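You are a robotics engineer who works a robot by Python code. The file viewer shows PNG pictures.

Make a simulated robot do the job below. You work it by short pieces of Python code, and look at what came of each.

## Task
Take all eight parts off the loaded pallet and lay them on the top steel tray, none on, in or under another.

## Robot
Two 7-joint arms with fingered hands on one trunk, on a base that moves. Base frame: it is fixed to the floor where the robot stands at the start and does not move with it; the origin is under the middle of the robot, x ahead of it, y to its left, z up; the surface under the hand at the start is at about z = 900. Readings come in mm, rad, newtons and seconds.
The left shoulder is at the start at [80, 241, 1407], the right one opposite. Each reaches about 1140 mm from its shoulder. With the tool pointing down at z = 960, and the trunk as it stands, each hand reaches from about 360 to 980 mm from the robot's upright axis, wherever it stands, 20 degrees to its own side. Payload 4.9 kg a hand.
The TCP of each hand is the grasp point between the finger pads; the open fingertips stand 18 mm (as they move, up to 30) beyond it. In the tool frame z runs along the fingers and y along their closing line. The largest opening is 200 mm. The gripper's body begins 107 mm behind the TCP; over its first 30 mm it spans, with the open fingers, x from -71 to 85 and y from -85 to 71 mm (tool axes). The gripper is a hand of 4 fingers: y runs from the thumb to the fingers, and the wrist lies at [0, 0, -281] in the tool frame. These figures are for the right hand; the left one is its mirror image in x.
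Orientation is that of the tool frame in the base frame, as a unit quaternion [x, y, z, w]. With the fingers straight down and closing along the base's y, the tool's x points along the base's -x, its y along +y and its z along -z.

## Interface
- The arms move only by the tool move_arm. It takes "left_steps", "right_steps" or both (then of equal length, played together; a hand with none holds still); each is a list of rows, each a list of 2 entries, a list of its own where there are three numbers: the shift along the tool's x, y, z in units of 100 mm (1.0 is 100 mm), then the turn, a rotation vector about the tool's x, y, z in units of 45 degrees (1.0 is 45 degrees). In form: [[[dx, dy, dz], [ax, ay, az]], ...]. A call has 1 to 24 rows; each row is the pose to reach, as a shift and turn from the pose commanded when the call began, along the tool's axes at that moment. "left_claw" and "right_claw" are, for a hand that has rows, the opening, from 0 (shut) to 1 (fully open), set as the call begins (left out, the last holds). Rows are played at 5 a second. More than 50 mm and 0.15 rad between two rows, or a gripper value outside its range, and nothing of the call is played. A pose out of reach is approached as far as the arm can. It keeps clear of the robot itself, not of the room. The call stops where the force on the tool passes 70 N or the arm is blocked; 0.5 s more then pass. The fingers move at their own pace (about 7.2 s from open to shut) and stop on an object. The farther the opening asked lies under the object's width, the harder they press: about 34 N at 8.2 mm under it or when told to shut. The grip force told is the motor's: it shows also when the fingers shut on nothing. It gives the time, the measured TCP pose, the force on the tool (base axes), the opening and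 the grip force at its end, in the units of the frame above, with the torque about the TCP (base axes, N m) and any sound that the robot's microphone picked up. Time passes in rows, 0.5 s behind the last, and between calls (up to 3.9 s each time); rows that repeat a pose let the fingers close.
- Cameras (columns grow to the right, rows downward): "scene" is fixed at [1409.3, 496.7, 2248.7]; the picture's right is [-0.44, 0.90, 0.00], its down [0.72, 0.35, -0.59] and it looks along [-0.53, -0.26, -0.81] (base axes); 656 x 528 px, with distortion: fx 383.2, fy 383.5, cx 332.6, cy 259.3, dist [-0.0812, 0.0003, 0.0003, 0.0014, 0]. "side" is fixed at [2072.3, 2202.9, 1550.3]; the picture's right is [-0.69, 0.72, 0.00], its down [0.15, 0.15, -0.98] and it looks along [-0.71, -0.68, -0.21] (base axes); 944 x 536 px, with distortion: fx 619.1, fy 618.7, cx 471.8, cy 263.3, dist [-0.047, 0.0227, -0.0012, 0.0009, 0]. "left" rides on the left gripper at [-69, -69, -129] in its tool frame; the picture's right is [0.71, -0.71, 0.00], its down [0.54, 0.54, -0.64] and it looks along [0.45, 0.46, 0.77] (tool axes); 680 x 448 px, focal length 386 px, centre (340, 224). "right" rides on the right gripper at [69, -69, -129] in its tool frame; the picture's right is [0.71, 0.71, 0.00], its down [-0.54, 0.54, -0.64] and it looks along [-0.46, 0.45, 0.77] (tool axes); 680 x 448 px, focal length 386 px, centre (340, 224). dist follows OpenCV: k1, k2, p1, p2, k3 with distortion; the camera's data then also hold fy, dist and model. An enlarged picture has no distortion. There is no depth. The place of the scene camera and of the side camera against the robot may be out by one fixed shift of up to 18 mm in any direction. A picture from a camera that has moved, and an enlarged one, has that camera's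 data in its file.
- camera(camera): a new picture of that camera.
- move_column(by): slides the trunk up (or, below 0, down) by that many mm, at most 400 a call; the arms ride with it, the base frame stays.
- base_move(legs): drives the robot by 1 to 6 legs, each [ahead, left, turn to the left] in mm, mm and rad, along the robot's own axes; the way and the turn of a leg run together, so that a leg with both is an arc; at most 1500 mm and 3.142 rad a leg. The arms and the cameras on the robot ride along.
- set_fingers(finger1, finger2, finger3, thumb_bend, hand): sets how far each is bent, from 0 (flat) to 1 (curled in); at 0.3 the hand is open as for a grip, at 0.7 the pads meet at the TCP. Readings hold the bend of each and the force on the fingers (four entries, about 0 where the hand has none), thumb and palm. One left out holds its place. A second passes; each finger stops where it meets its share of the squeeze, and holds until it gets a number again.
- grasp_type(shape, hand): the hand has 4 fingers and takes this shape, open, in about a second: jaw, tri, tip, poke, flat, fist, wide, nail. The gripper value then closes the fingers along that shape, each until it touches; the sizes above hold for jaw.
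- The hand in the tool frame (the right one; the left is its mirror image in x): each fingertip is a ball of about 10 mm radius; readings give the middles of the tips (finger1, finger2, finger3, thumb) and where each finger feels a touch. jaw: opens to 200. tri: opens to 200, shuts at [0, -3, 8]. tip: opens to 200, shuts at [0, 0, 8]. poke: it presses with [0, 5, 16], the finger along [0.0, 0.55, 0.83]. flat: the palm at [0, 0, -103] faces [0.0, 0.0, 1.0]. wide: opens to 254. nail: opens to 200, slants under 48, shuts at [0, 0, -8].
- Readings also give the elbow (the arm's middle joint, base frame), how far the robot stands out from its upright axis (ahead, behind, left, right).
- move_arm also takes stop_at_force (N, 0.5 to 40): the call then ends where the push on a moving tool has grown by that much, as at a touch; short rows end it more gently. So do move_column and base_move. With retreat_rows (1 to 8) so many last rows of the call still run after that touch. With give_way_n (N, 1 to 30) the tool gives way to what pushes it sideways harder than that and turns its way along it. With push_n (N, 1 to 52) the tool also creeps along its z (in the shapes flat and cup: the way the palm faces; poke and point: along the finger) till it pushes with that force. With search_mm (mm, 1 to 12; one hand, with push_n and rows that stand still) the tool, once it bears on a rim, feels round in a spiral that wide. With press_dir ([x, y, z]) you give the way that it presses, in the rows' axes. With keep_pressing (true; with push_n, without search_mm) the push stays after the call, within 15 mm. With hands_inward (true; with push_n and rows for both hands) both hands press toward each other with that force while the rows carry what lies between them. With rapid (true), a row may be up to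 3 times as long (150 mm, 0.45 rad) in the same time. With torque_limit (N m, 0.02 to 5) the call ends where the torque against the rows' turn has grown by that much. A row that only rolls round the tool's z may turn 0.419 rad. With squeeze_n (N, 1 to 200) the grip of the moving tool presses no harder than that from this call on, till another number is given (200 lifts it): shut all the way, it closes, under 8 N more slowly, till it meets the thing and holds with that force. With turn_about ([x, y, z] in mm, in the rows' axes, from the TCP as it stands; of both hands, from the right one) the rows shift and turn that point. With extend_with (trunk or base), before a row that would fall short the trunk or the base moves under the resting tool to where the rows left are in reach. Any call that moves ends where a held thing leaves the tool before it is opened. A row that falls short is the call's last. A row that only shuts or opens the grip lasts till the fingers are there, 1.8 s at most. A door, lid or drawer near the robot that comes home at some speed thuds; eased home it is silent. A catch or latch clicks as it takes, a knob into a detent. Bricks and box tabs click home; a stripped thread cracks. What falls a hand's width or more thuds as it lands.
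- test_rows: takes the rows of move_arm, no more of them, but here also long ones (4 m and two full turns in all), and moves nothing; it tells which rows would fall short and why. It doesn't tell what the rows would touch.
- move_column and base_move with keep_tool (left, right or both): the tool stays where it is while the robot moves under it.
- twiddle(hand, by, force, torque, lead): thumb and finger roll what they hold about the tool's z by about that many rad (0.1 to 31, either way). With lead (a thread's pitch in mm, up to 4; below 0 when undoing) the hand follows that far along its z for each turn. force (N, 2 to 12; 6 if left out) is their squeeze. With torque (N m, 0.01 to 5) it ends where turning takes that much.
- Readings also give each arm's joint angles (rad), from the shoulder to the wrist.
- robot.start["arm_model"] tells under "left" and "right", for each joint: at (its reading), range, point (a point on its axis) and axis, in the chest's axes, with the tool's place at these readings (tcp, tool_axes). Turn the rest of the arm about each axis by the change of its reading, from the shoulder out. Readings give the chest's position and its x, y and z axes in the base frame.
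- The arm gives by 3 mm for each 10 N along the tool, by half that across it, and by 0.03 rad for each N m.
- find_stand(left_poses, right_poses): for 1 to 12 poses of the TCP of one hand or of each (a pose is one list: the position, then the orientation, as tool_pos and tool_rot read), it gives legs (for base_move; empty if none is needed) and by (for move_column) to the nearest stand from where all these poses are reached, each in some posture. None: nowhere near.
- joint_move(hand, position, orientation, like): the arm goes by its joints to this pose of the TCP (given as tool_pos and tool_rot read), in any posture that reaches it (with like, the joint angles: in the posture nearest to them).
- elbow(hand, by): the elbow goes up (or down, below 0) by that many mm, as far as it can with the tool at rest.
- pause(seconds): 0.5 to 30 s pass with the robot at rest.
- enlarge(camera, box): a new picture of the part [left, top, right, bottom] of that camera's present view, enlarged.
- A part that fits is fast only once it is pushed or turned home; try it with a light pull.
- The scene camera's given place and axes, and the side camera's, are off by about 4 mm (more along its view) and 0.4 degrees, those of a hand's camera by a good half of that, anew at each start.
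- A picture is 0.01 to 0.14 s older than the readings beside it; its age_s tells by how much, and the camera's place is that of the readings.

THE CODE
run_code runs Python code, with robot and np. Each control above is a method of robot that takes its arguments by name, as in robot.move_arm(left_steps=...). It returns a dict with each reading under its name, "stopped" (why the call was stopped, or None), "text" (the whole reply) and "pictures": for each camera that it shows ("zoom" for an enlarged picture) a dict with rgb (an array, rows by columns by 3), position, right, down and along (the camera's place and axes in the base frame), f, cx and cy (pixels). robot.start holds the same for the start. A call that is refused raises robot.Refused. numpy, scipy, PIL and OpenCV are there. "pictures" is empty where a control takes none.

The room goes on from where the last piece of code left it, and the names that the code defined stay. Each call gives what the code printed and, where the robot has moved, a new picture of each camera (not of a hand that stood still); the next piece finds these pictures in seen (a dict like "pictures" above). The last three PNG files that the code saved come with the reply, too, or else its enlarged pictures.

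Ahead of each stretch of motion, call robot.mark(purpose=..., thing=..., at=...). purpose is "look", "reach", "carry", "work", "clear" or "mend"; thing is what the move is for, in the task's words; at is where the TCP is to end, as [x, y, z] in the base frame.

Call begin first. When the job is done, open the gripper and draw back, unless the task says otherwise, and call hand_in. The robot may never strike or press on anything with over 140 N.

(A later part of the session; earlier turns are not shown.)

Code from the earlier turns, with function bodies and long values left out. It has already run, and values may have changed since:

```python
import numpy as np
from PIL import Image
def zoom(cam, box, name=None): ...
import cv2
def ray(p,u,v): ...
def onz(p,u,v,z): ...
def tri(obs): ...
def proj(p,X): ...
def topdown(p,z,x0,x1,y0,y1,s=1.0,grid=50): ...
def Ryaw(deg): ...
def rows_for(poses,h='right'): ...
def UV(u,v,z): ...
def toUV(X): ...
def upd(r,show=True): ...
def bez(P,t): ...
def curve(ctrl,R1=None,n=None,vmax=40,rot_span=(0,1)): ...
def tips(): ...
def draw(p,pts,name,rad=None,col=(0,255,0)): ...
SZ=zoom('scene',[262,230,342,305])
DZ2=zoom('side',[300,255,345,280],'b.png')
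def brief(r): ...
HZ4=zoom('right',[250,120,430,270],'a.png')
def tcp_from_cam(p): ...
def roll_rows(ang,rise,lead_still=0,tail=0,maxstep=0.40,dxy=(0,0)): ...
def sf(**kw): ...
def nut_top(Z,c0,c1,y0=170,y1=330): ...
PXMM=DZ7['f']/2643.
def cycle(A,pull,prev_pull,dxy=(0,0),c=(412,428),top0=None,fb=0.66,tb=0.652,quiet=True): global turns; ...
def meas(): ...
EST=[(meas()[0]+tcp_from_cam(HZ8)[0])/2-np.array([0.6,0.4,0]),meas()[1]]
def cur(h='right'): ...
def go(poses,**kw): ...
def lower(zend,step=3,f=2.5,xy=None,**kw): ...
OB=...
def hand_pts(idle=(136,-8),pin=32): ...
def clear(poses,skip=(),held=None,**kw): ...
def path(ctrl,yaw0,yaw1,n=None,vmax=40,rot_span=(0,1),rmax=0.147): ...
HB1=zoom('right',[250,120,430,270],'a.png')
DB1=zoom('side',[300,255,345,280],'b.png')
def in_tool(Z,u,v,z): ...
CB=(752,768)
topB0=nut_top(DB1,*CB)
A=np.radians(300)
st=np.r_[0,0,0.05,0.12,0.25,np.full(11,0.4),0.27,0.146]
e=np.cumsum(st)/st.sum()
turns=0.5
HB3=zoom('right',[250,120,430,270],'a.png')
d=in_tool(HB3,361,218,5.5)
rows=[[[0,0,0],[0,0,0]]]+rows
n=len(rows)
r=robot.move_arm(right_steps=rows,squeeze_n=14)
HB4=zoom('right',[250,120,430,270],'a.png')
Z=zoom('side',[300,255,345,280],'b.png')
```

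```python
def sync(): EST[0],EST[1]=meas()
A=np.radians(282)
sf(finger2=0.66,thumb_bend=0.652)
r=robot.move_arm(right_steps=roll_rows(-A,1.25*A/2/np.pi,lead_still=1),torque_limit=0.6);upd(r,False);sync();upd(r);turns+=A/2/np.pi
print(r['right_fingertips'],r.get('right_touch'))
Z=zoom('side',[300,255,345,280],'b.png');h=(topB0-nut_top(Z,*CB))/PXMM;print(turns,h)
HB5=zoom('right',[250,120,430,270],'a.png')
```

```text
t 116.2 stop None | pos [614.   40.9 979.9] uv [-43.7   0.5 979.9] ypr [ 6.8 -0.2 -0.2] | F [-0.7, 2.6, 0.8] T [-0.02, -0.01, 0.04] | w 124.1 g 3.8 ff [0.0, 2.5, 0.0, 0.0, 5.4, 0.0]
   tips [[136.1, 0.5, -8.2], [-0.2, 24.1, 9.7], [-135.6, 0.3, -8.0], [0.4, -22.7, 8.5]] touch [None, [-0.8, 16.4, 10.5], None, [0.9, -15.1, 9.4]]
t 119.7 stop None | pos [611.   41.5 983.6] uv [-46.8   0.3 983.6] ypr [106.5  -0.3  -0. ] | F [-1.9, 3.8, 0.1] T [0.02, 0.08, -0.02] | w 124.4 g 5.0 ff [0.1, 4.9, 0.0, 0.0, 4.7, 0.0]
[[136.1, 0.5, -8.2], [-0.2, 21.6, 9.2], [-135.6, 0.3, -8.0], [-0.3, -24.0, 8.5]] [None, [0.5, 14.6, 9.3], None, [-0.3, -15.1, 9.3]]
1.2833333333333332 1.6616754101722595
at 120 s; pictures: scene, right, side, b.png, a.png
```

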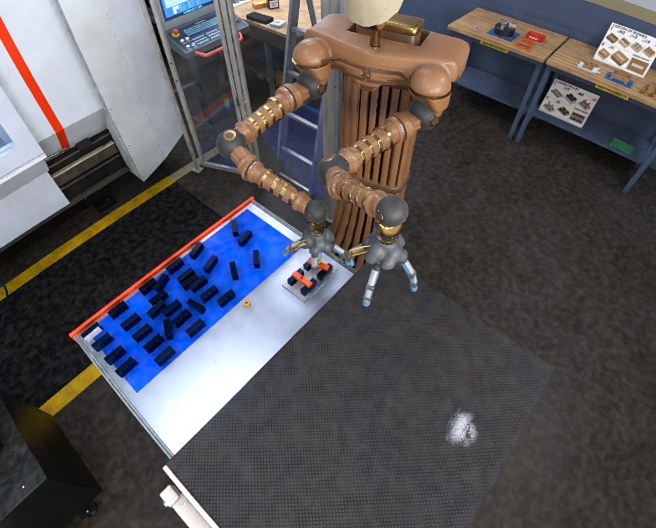

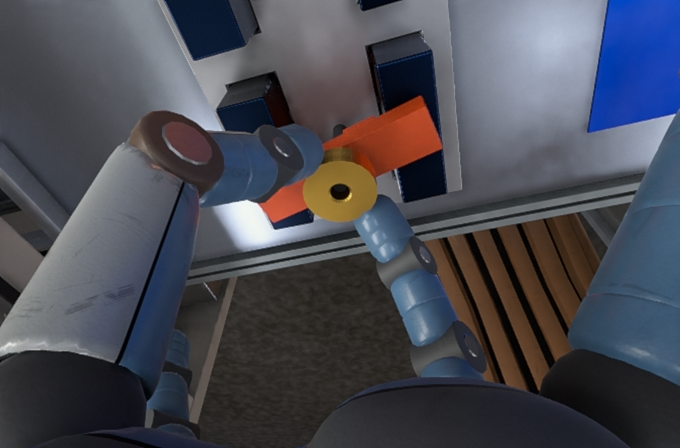

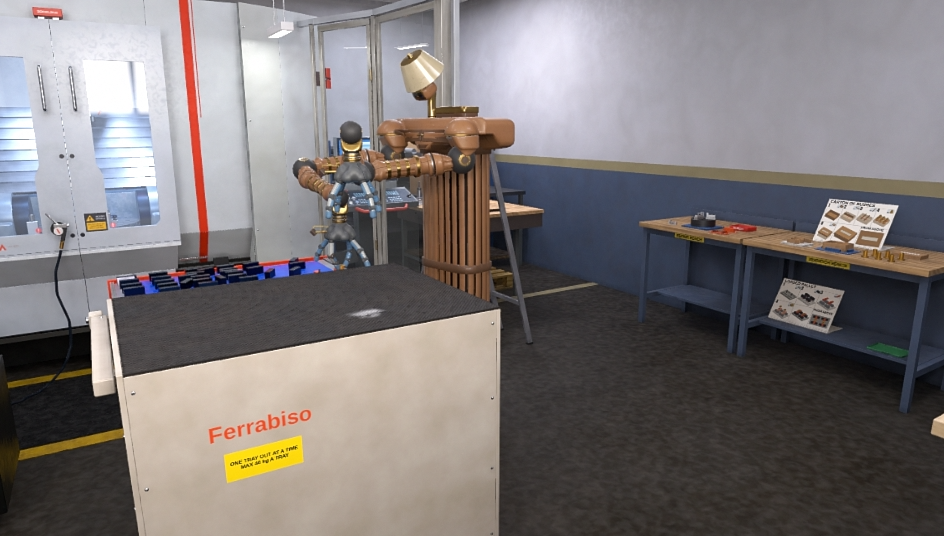

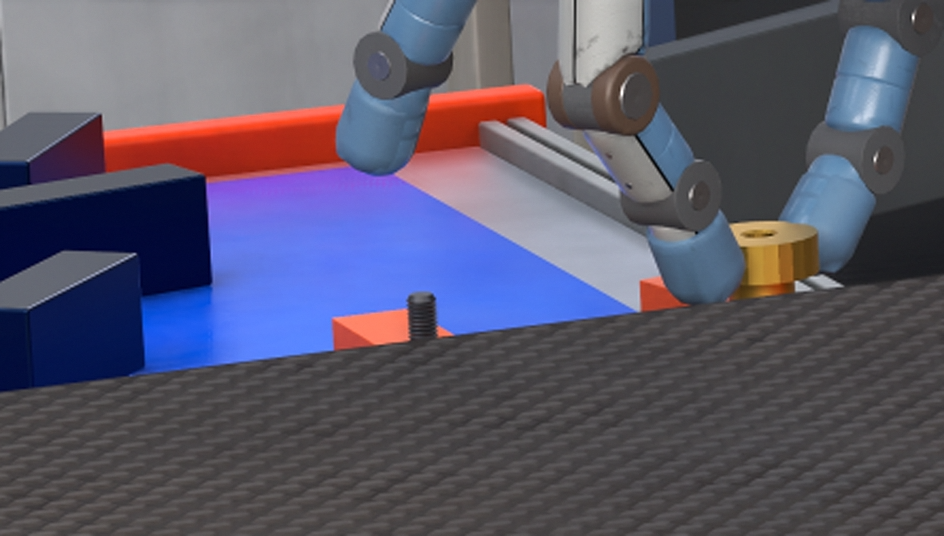

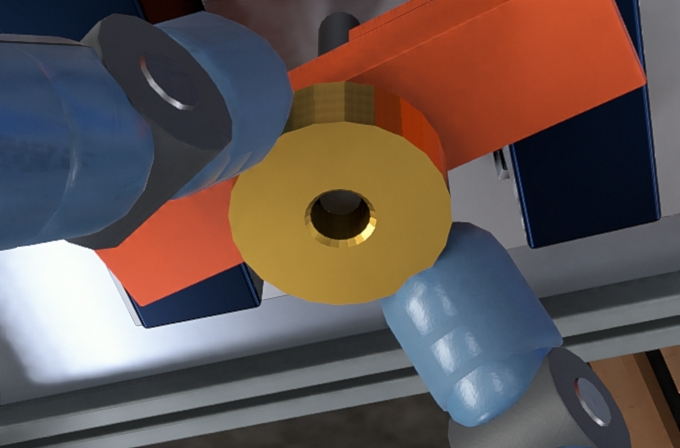

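```python
for pull,pp,dxy in [(0,0.6,(-0.2,0.4)),(0,0.6,(0,0)),(0,0,(0,0)),(1.5,0,(0,0))]:
    sync()
    h2=cycle(A,pull,pp,dxy=dxy,c=CB,top0=topB0);dh=h2-h;h=h2;sync();print(meas()[0])
    if abs(dh-0.98)>0.35: print('off pitch',dh);break
HB6=zoom('right',[250,120,430,270],'a.png')
```

```text
t 125.4 stop None | pos [611.   41.5 983.6] uv [-46.8   0.3 983.6] ypr [106.5  -0.3  -0. ] | F [-0.3, 3.5, 1.2] T [0.01, -0.02, 0.05] | w 124.4 g 4.7 ff [0.0, 2.8, 0.0, 0.0, 6.3, 0.0]
   tips [[136.1, 0.5, -8.2], [0.4, 23.3, 10.3], [-135.6, 0.3, -8.0], [-0.2, -22.5, 9.2]] touch [None, [-0.1, 16.3, 10.3], None, [0.8, -14.9, 8.4]]
t 128.9 stop None | pos [611.   41.5 983.6] uv [-46.8   0.3 983.6] ypr [106.5  -0.3  -0. ] | F [1.3, 3.7, -0.1] T [0.01, -0.02, -0.01] | w 124.5 g 5.8 ff [0.0, 4.4, 0.0, 0.1, 7.1, 0.1]
== turns 2.07 rise 2.57 expected 2.58 [None, [1.7, 15.1, 9.4], None, [0.5, -15.1, 9.1]] [136.1, 0.5, -8.2] []
[610.2  43.  985.1]
t 134.7 stop None | pos [610.2  43.  985.1] uv [-47.9   1.6 985.1] ypr [106.9  -0.3  -0.1] | F [-0.1, 4.2, 1.1] T [-0.04, 0.01, 0.05] | w 124.3 g 5.2 ff [0.0, 3.0, 0.0, 0.0, 6.9, 0.1]
   tips [[136.1, 0.5, -8.2], [0.0, 25.3, 10.9], [-135.6, 0.3, -8.0], [0.4, -22.2, 9.1]] touch [None, [0.2, 17.2, 11.5], None, [1.0, -14.4, 9.4]]
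t 138.3 stop None | pos [610.2  43.  985.1] uv [-47.9   1.6 985.1] ypr [106.9  -0.3  -0.1] | F [1.1, 2.0, -0.2] T [0.03, -0.03, -0.02] | w 124.4 g 5.2 ff [0.2, 4.7, 0.0, 0.0, 6.2, 0.0]
== turns 2.85 rise 3.50 expected 3.56 [None, [0.7, 16.0, 9.8], None, [1.5, -15.0, 8.8]] [136.1, 0.5, -8.2] []
[611.6  40.7 984.9]
t 144.3 stop None | pos [611.6  40.7 984.9] uv [-46.   -0.3 984.9] ypr [106.7  -0.7  -0.2] | F [0.6, 1.2, 0.6] T [-0.06, 0.03, 0.01] | w 124.3 g 2.8 ff [0.0, 2.4, 0.0, 0.0, 4.2, 0.1]
   tips [[136.1, 0.5, -8.2], [-0.3, 24.8, 9.8], [-135.6, 0.3, -8.0], [-0.5, -22.6, 8.1]] touch [None, [1.0, 17.3, 9.8], None, [-1.6, -15.3, 7.9]]
t 147.9 stop None | pos [611.6  40.7 984.9] uv [-46.   -0.3 984.9] ypr [106.7  -0.7  -0.2] | F [1.5, 1.9, -0.3] T [0.01, -0.06, -0.02] | w 124.4 g 5.8 ff [0.1, 4.3, 0.0, 0.0, 6.8, 0.0]
== turns 3.63 rise 4.42 expected 4.54 [None, [-0.4, 15.3, 8.4], None, [-0.4, -16.7, 9.1]] [136.1, 0.5, -8.2] []
[610.9  41.  985. ]
t 153.6 stop None | pos [610.9  41.  985. ] uv [-46.8  -0.2 985. ] ypr [106.5  -0.5  -0.3] | F [-0.6, 1.2, -0.5] T [-0.1, 0.03, 0.01] | w 124.3 g 3.5 ff [0.0, 2.9, 0.0, 0.1, 4.7, 0.0]
   tips [[136.1, 0.5, -8.2], [-0.2, 25.2, 9.4], [-135.6, 0.3, -8.0], [0.3, -22.7, 8.1]] touch [None, [-1.4, 16.6, 9.5], None, [0.5, -15.2, 8.0]]
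t 157.2 stop None | pos [610.9  41.  985. ] uv [-46.8  -0.2 985. ] ypr [106.5  -0.5  -0.3] | F [0.0, 0.1, -1.1] T [0.01, -0.01, 0.0] | w 124.4 g 3.7 ff [0.0, 4.1, 0.1, 0.0, 4.0, 0.1]
== turns 4.42 rise 6.99 expected 5.52 [None, [-3.2, 15.1, 10.1], None, [-0.7, -15.8, 8.1]] [136.1, 0.5, -8.2] []
[609.6  41.2 988.7]
off pitch 2.5702101067489114
at 157 s; pictures: scene, right, side, b.png, a.png
```

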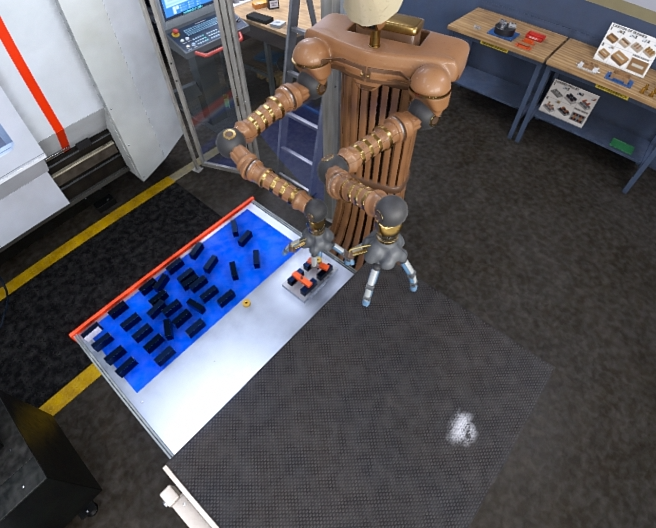

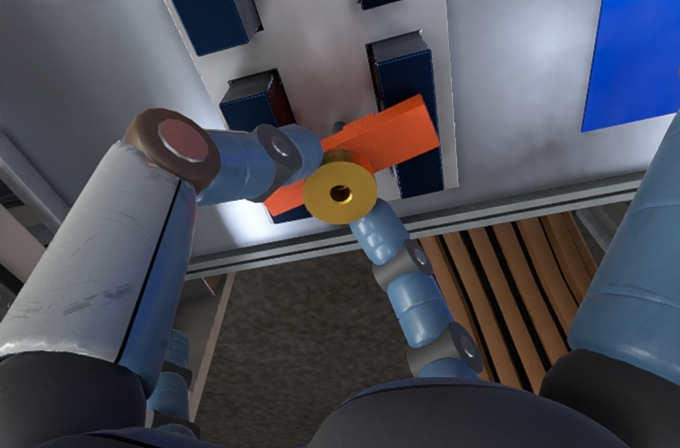

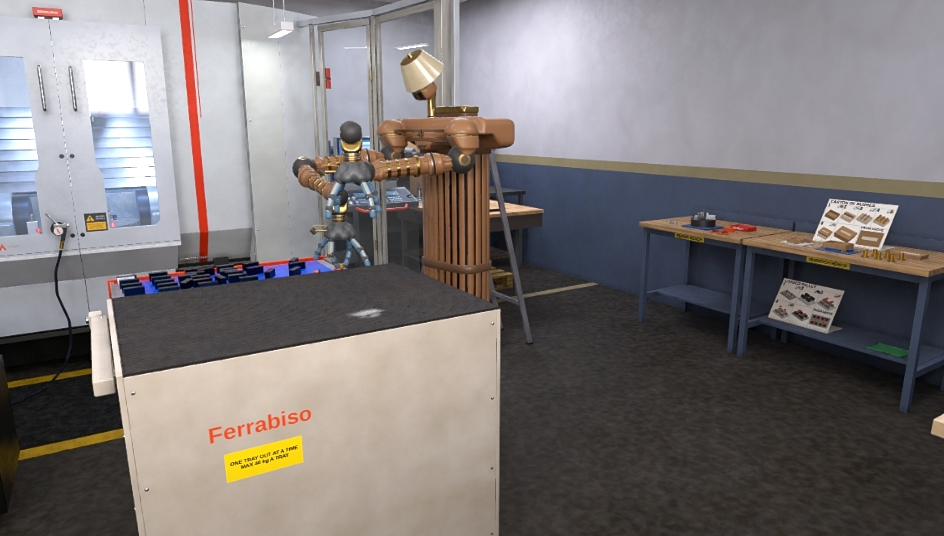

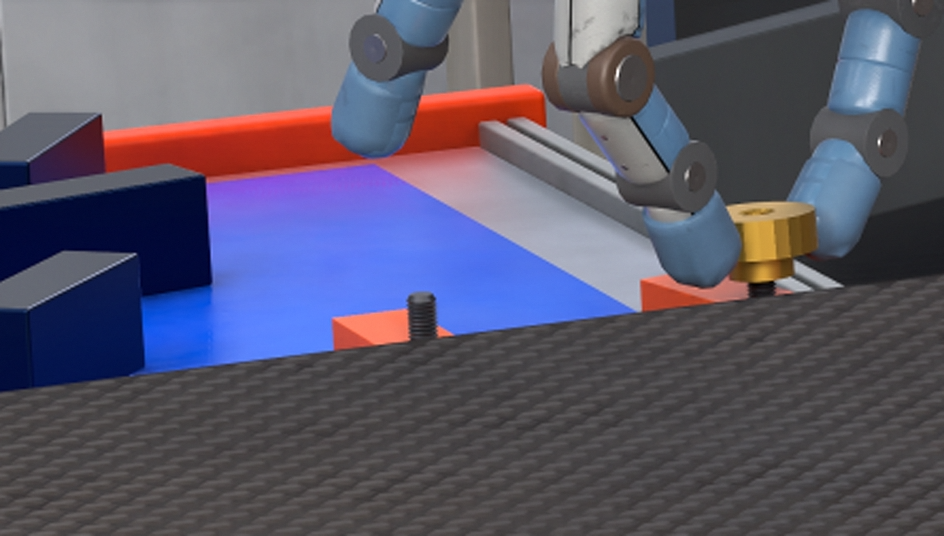

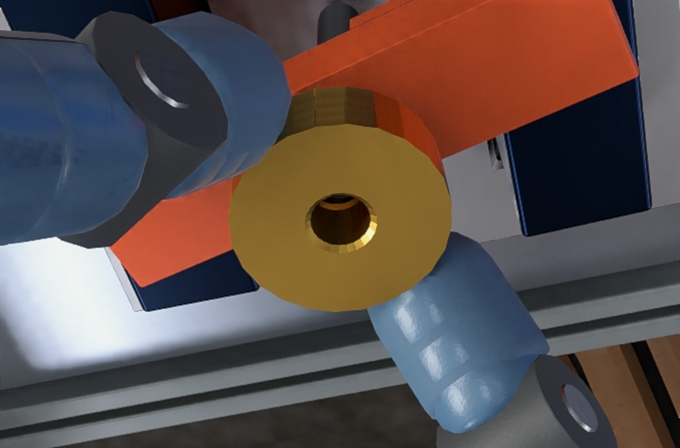

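```python
def szoom(box,name=None):
    Z=dict(zoom('scene',box,name));k=Z['f']/SZ['f'];Z['cx']-=5*k;Z['cy']-=13*k;return Z
EST[0]=(meas()[0]+tcp_from_cam(HB6)[0])/2
p,R=cur();print(p)
PB=UV(246,-42,923)
robot.mark(purpose="carry",thing="near knurled nut, to the top steel tray",at=list(PB))
e=PB+[0,0,9]
P=path([p+[0,0,80],p+[0,0,60],e+[-60,20,130],e+[0,0,120],e],106.5,12,rot_span=(0.12,0.95),vmax=30)
print(clear(P,skip=('nutB',),pin=24,held=(10,10,23)));print(np.array([toUV(q[0]) for q in P]))
print(robot.test_rows(right_steps=rows_for(P))['text'])
Z=szoom([200,240,345,360]);Image.fromarray(topdown(Z,915,520,1000,-300,150,1.6,50)).save('a.png')
```

```text
[610.   41.8 988.2]
({'studB': (0.0, 1), 'clampB': (8.9, 1), 'nutA': (14.7, 19)}, 19)
[[ -47.8    0.3  996.5]
 [ -47.3    0.2 1008.7]
 [ -44.3   -0.3 1024.2]
 [ -32.2   -2.2 1038.6]
 [ -11.6   -5.5 1046.3]
 [  12.8   -9.3 1049.8]
 [  39.5  -13.5 1051.3]
 [  67.8  -17.8 1051.2]
 [  97.   -22.1 1049.6]
 [ 126.4  -26.5 1046.5]
 [ 155.3  -30.6 1041.3]
 [ 182.5  -34.3 1033.3]
 [ 206.6  -37.5 1021.6]
 [ 225.3  -39.8 1005.4]
 [ 237.   -41.1  986.5]
 [ 242.8  -41.7  968.2]
 [ 245.1  -41.9  952.5]
 [ 245.9  -42.   940.4]
 [ 246.   -42.   932. ]]
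every row is in reach
right fingertips at the last pose, as now bent (base frame): [[751.0, -102.0, 940.0], [884.0, -50.0, 923.0], [1017.0, -45.0, 941.0], [889.0, -97.0, 925.0]]
at 157 s; pictures: scene, side, a.png
```

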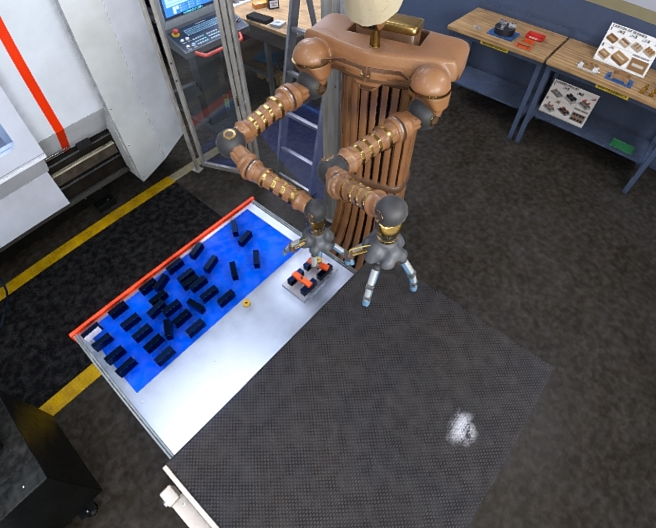

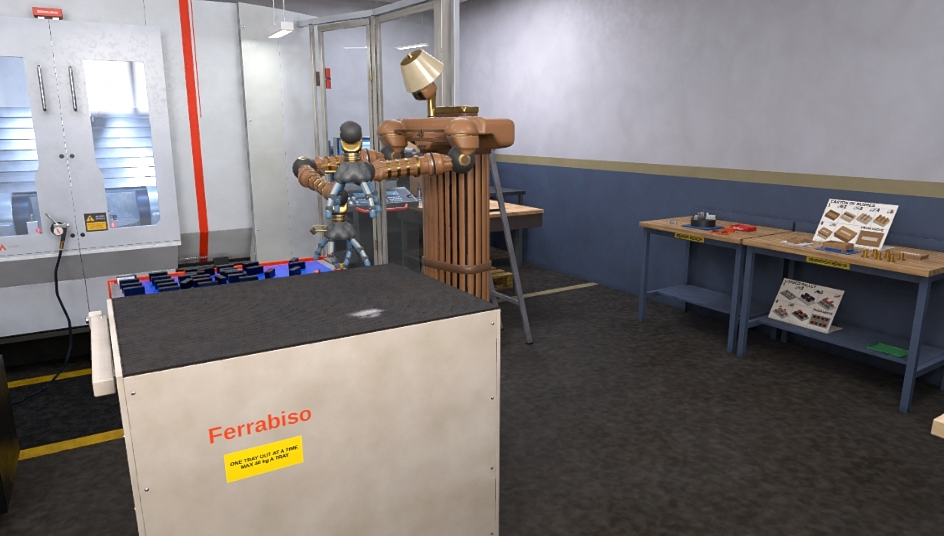

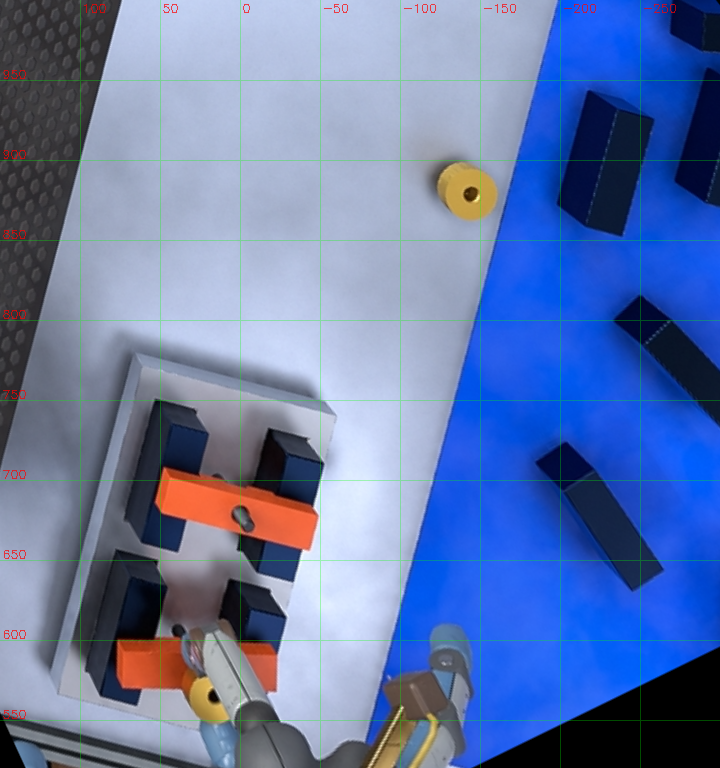

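```python
p,R=cur()
r=go([(p+[0,0,3],R)]+P)
ff=r['right_finger forces']
if not r['stopped'] and min(ff[1],ff[4])>2:
    xy=cur()[0][:2]
    r=lower(917,step=2.5,f=2.0)
    EST[0][:2]=(xy+EST[0][:2])/2
HB7=zoom('right',[200,80,480,290],'a.png')
```

```text
t 162.4 stop None | pos [884.3 -73.3 932.2] uv [246.7 -41.9 932.2] ypr [12.  0. -0.] | F [-0.2, 0.2, -0.5] T [-0.02, 0.02, -0.02] | w 123.9 g 5.3 ff [0.0, 5.4, 0.0, 0.1, 5.4, 0.0]
   meas [885.6 -73.4 932.5] touch [None, [-0.9, 16.3, 10.1], None, [-0.4, -15.1, 8.0]] bend [0.12, 0.64, 0.12, 0.64] []
t 164.3 stop stopped in row 7 (right hand): the force on the tool changed by as much as was asked; the commanded pose now lies on the row's line, as far along as the tool got | pos [885.  -73.2 922. ] uv [247.3 -41.6 922. ] ypr [12.1  0.  -0. ] | F [0.6, 0.3, 1.5] T [0.03, 0.01, 0.0] | w 124.8 g 4.6 ff [0.0, 4.6, 0.1, 0.0, 4.4, 0.0]
   meas [885.  -73.2 922. ] touch [None, [1.1, 14.0, 8.9], None, [0.2, -16.8, 9.9]] bend [0.12, 0.65, 0.12, 0.66] []
at 164 s; pictures: scene, right, side, a.png
```

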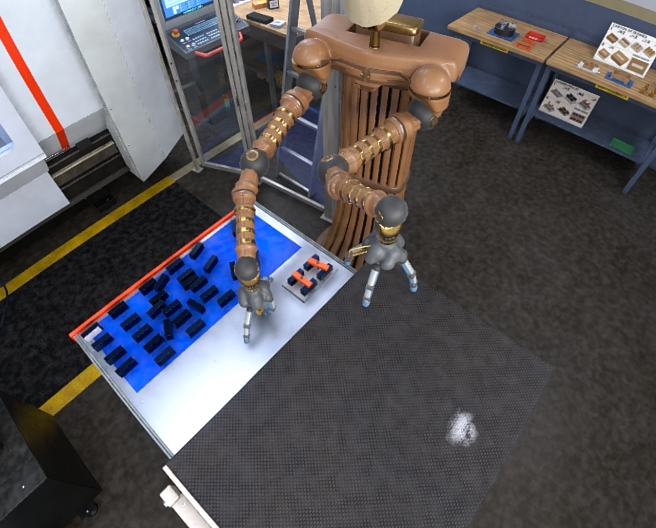

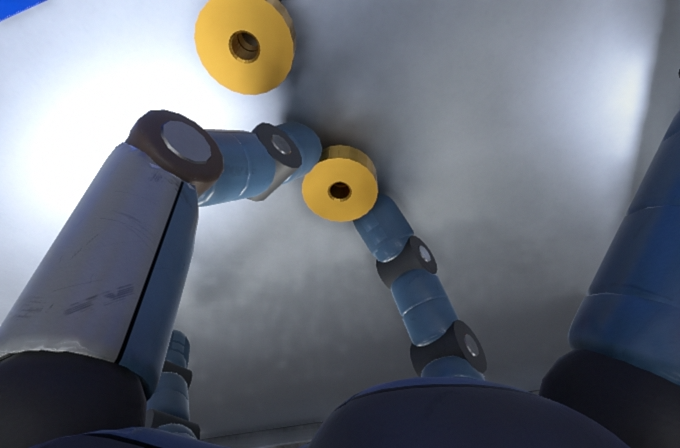

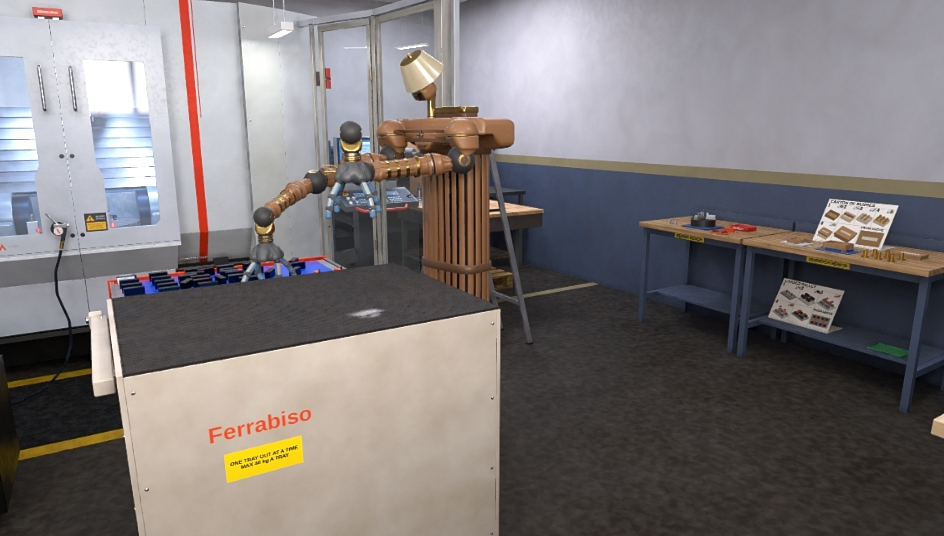

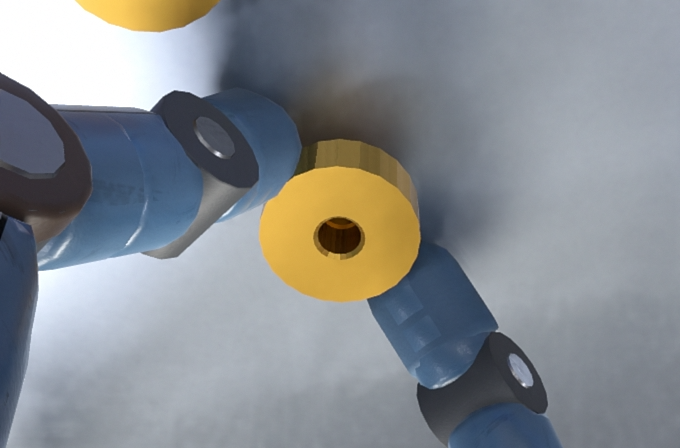

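```python
def uvmap(p,z,u0,u1,v0,v1,s=3,grid=20):
    us=np.arange(u1,u0,-1/s);vs=np.arange(v1,v0,-1/s);U,V=np.meshgrid(us,vs,indexing='ij')
    W=UV(U.ravel(),V.ravel(),np.full(U.size,z)).T
    uv=proj(p,W).reshape(U.shape+(2,)).astype(np.float32)
    im=cv2.remap(np.ascontiguousarray(p['rgb']),uv[...,0],uv[...,1],cv2.INTER_CUBIC);im=(255*(im/255.)**0.7).astype(np.uint8);ov=im.copy()
    for x in range(int(np.ceil(u0/grid))*grid,int(u1),grid):
        r=int(round((u1-x)*s));cv2.line(ov,(0,r),(im.shape[1],r),(0,255,0),1);cv2.putText(im,str(x),(2,r-2),0,0.4,(255,0,0),1)
    for y in range(int(np.ceil(v0/grid))*grid,int(v1),grid):
        c=int(round((v1-y)*s));cv2.line(ov,(c,0),(c,im.shape[0]),(0,255,0),1);cv2.putText(im,str(y),(c+2,12),0,0.4,(255,0,0),1)
    return Image.fromarray(cv2.addWeighted(im,0.75,ov,0.25,0))
Z=szoom([280,250,336,305],'b.png');uvmap(Z,959,-110,110,-80,80,4).save('a.png')
OB['nutB']=(246.5,-43,16,16,918);OB['nutA']=(261,-108,16,16,918)
p,R=cur()
GA=np.array([702.8,17.1,964.0])
P=path([p+[0,0,110],p+[-30,10,100],GA+[30,-10,60],GA+[0,0,80],GA],12,75.4,rot_span=(0.15,0.85),vmax=30)
print(clear(P,pin=31));print(np.array([toUV(q[0]) for q in P]))
```

```text
({'cab': (14.7, 15), 'studA': (14.1, 13), 'nutB': (-1.1, 1), 'clampA': (7.7, 15), 'bA+': (14.4, 15), 'bA-': (14.1, 15), 'nutA': (6.2, 1)}, 15)
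[[ 246.9  -41.7  930.5]
 [ 246.3  -41.7  943.6]
 [ 244.3  -41.4  960.8]
 [ 238.3  -40.4  981.1]
 [ 223.9  -37.7 1000.2]
 [ 201.   -32.9 1012.8]
 [ 174.4  -27.  1019.5]
 [ 146.6  -20.7 1022.8]
 [ 119.2  -14.6 1023.7]
 [  93.2   -8.8 1022. ]
 [  70.3   -4.  1015.8]
 [  55.    -1.1 1001.9]
 [  49.6   -0.3  985.5]
 [  48.4   -0.2  972.5]
 [  48.2   -0.2  964. ]]
at 164 s; pictures: b.png, a.png
```

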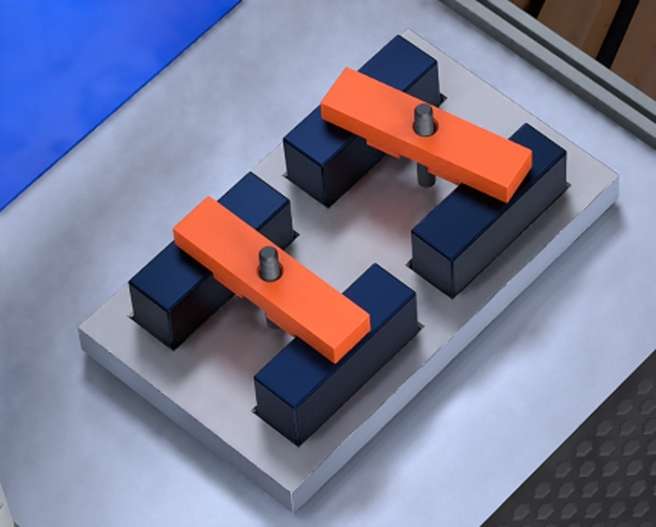

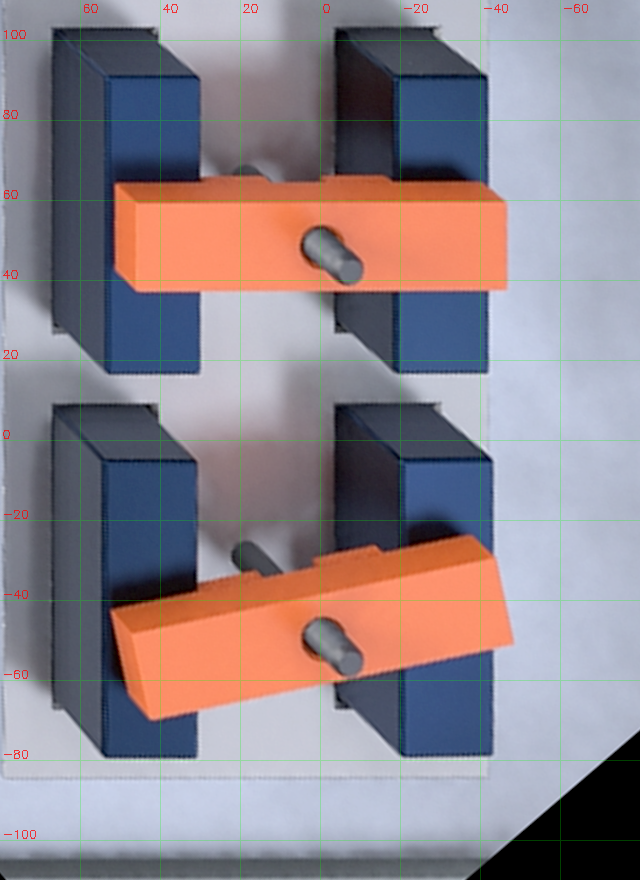

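```python
robot.mark(purpose="clear",thing="near knurled nut, laid on the tray",at=list(cur()[0]))
sf(finger2=0.615,thumb_bend=0.612)
robot.mark(purpose="reach",thing="far clamp on the loaded pallet",at=list(GA))
r=go(P,squeeze_n=30)
HC=zoom('right',[220,80,460,280],'a.png');print(tcp_from_cam(HC))
```

```text
t 165.5 stop None | pos [884.7 -73.3 922. ] uv [247.  -41.7 922. ] ypr [12.1  0.  -0. ] | F [0.0, -0.6, -0.6] T [0.01, 0.0, 0.0] | w 125.9 g 0.0 ff [0.0, 0.1, 0.0, 0.0, 0.0, 0.1]
   tips [[136.1, 0.5, -8.2], [0.3, 31.9, 7.6], [-135.6, 0.3, -8.0], [0.5, -32.5, 7.4]] touch None
t 169.6 stop None | pos [703.1  17.1 963.8] uv [ 48.5  -0.  963.8] ypr [75.3 -0.2 -0.1] | F [0.1, -0.2, -0.5] T [-0.01, 0.03, -0.02] | w 126.2 g 0.0 ff [0.0, 0.0, 0.0, 0.0, 0.0, 0.0]
   meas [703.7  17.2 963.4] touch None bend [0.12, 0.61, 0.12, 0.61] []
(array([703.5,  17.9, 962.6]), array([75.4, -0.2, -0. ]))
at 170 s; pictures: scene, right, side, a.png
```

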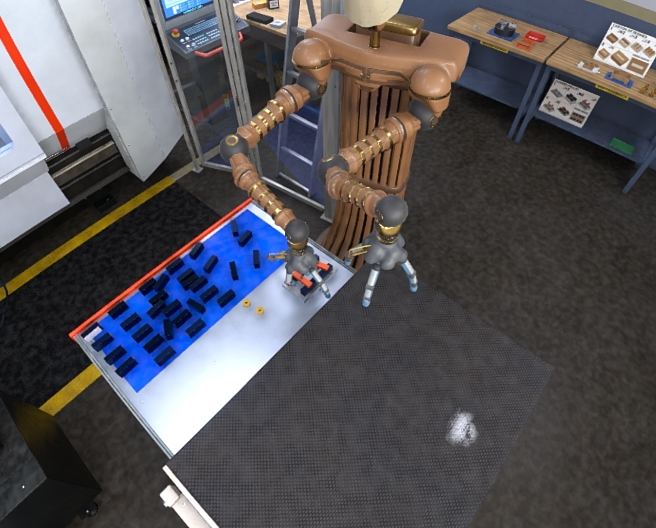

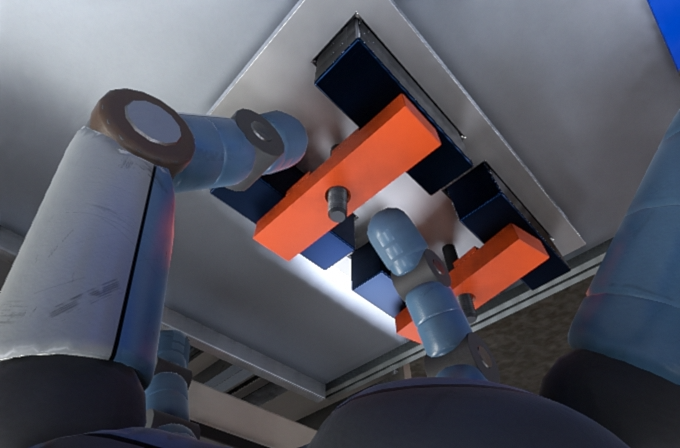

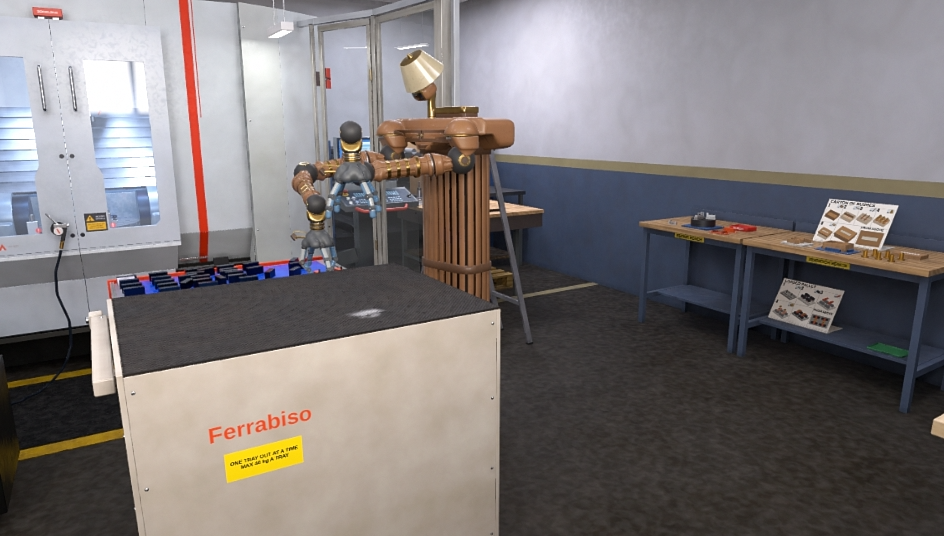

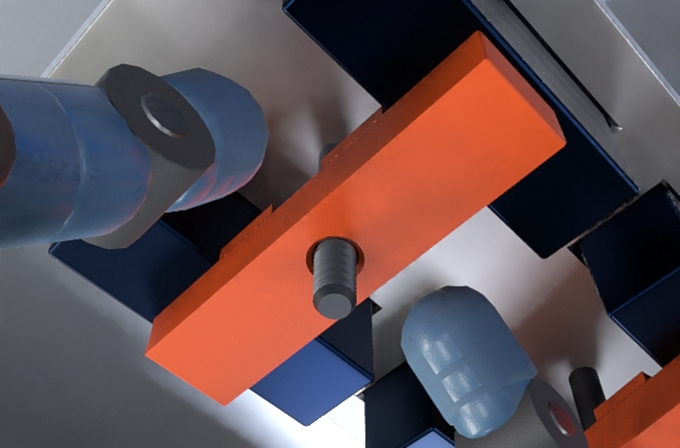

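```python
PCA=UV(166,-104,921)
robot.mark(purpose="carry",thing="far clamp, to the top steel tray",at=list(PCA))
r=sf(finger2=0.685,thumb_bend=0.678)
p,R=cur()
r=go([(p,R)]+[(p+[0,0,z],R) for z in (2,7,12,17,22,27,32,37)],stop_at_force=10)
print(r['right_fingertips'])
HC2=zoom('right',[220,80,460,280],'a.png')
zoom('side',[290,240,360,282],'b.png')
p,R=cur();e=PCA+[0,0,9]
P=path([p+[0,0,40],e+[-20,20,130],e+[0,0,110],e],75.4,-14.6,rot_span=(0.0,0.72),vmax=30)
print(clear(P,skip=('clampA',),pin=20,held=(46,11.5,22)));print(np.array([toUV(q[0]) for q in P]))
```

```text
t 171.0 stop None | pos [703.1  17.1 963.8] uv [ 48.5  -0.  963.8] ypr [75.3 -0.2 -0.1] | F [-0.9, 0.4, 0.5] T [-0.02, 0.02, 0.01] | w 123.6 g 8.0 ff [0.0, 8.5, 0.0, 0.0, 7.8, 0.0]
   tips [[136.1, 0.5, -8.2], [-0.1, 18.4, 10.6], [-135.6, 0.3, -8.0], [0.2, -18.5, 7.8]] touch [None, [0.3, 9.8, 9.6], None, [0.0, -12.1, 8.0]]
t 173.2 stop None | pos [ 703.1   16.6 1000.5] uv [  48.6   -0.6 1000.5] ypr [75.3 -0.3 -0.1] | F [1.1, 0.4, -1.8] T [-0.03, -0.02, -0.01] | w 123.5 g 8.7 ff [0.0, 8.5, 0.0, 0.0, 8.3, 0.0]
   meas [703.1  15.5 999.9] touch [None, [-2.1, 10.3, 11.0], None, [0.4, -12.8, 8.3]] bend [0.12, 0.66, 0.12, 0.66] []
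[[136.1, 0.5, -8.2], [-0.7, 17.7, 9.3], [-135.6, 0.3, -8.0], [0.2, -18.5, 7.8]]
({'cab': (18.8, 1), 'studA': (8.7, 1)}, 15)
[[  49.6   -1.6 1007.2]
 [  54.1   -5.8 1015.8]
 [  62.3  -13.6 1024.2]
 [  73.8  -24.3 1031.3]
 [  87.8  -37.2 1036.6]
 [ 103.7  -51.6 1039.3]
 [ 120.7  -66.8 1038.2]
 [ 137.4  -81.3 1031.1]
 [ 150.9  -92.5 1016.7]
 [ 159.1  -99.   997.8]
 [ 163.2 -102.1  978.7]
 [ 165.  -103.3  961.7]
 [ 165.7 -103.8  947.5]
 [ 166.  -104.   936.9]
 [ 166.  -104.   930. ]]
at 173 s; pictures: scene, right, side, a.png, b.png
```

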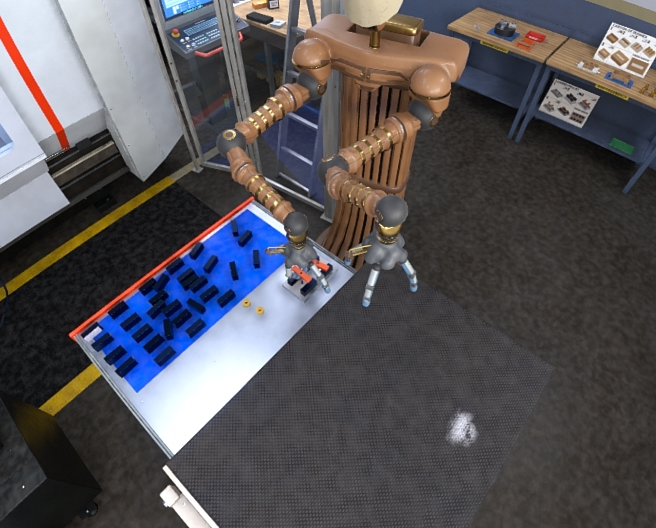

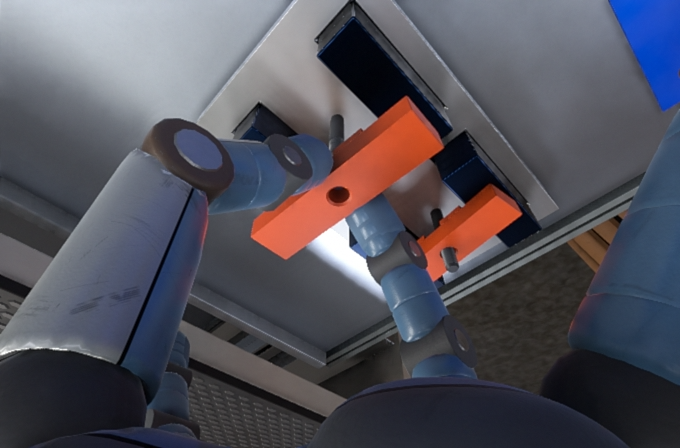

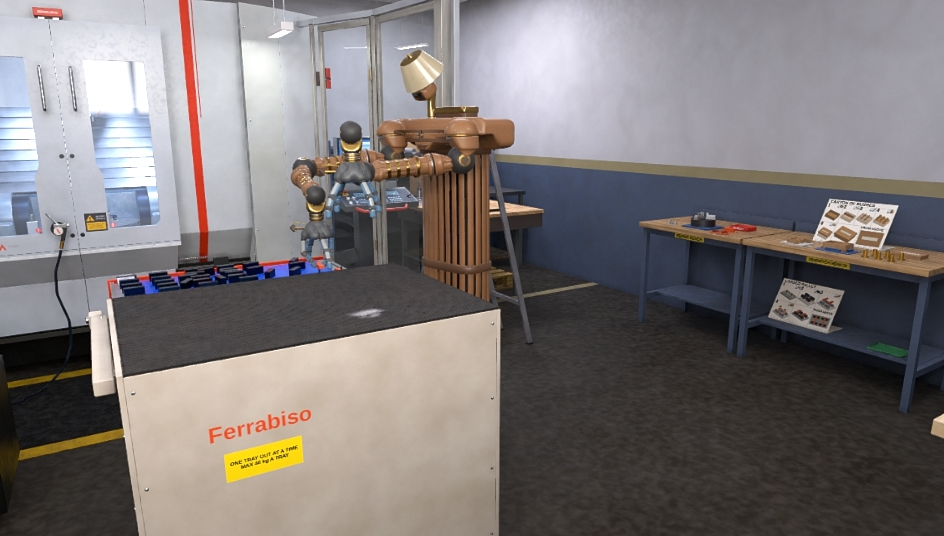

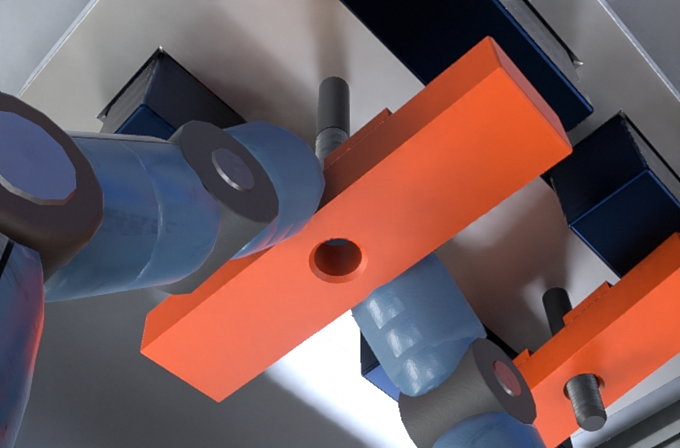

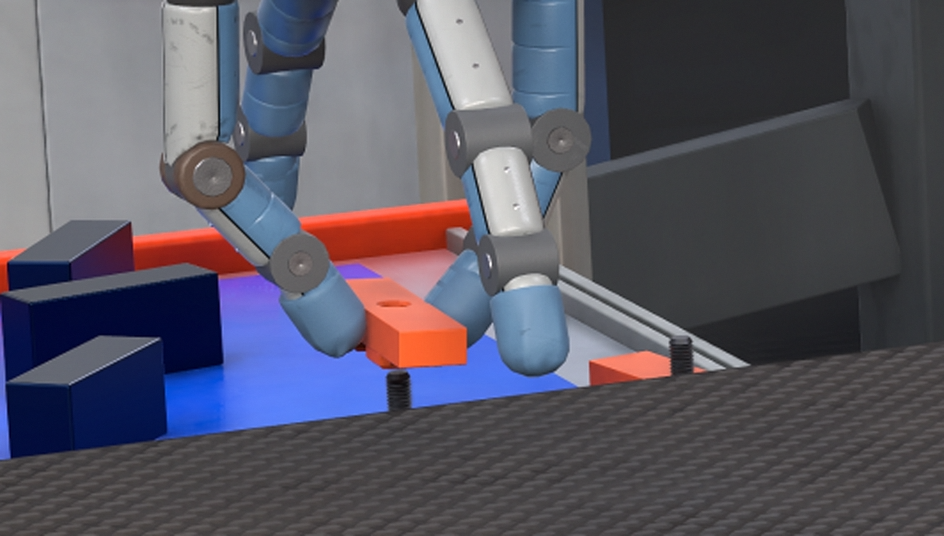

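```python
def held(r,f=2):
    ff=r['right_finger forces'];return (not r['stopped']) and min(ff[1],ff[4])>f
def setdown(zend,f=2.5,step=2.5):
    xy=cur()[0][:2];r=lower(zend,step=step,f=f);EST[0][:2]=(2*xy+EST[0][:2])/3;return r
r=go(P)
if held(r): r=setdown(915,f=3)
HC3=zoom('right',[180,60,500,300],'a.png')
del OB['clampA'];OB['cA']=(166,-105,46,11.5,917)
p,R=cur()
GB=UV(-48.3,-0.4,964.3)
P=path([p+[0,0,110],p+[-20,10,100],GB+[40,-20,65],GB+[0,0,80],GB],-14.6,87.4,rot_span=(0.16,0.92),vmax=30)
print(clear(P,pin=30));print(np.array([toUV(q[0]) for q in P]))
```

```text
t 176.7 stop None | pos [ 790.1 -112.7  929.6] uv [ 165.4 -103.8  929.6] ypr [-14.7   0.1   0.2] | F [-0.7, -0.2, -2.2] T [0.04, 0.01, 0.02] | w 123.5 g 8.3 ff [0.0, 8.4, 0.1, 0.1, 8.3, 0.0]
   meas [ 789.1 -112.1  928.9] touch [None, [-0.8, 10.0, 9.8], None, [-0.3, -11.3, 7.7]] bend [0.12, 0.66, 0.12, 0.66] []
t 178.1 stop stopped in row 5 (right hand): the force on the tool changed by as much as was asked; the commanded pose now lies on the row's line, as far along as the tool got | pos [ 788.8 -112.9  922.4] uv [ 164.2 -104.3  922.4] ypr [-14.7   0.2   0.3] | F [-0.1, 0.1, -1.2] T [-0.01, -0.02, 0.0] | w 123.8 g 4.7 ff [0.0, 4.3, 0.1, 0.0, 4.8, 0.1]
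   meas [ 788.8 -112.9  922.4] touch [None, [1.9, 12.6, 10.3], None, [0.0, -10.3, 10.5]] bend [0.12, 0.65, 0.12, 0.69] []
({'cab': (16.2, 14), 'studB': (13.1, 14), 'clampB': (6.0, 16), 'bB+': (8.9, 16), 'bB-': (8.2, 16), 'nutA': (16.6, 1), 'cA': (5.9, 1)}, 16)
[[ 164.9 -103.9  931.1]
 [ 164.5 -103.8  944.2]
 [ 162.8 -103.2  961.5]
 [ 157.5 -100.8  981.9]
 [ 144.1  -94.4 1001. ]
 [ 122.8  -83.6 1013.4]
 [  98.1  -70.7 1020.2]
 [  72.   -57.2 1024. ]
 [  45.7  -43.6 1025.6]
 [  20.   -30.7 1025.3]
 [  -4.1  -19.  1022.5]
 [ -25.3   -9.3 1015.4]
 [ -40.2   -3.1 1002. ]
 [ -46.4   -0.9  986. ]
 [ -48.1   -0.5  973. ]
 [ -48.3   -0.4  964.3]]
at 178 s; pictures: scene, right, side, a.png
```

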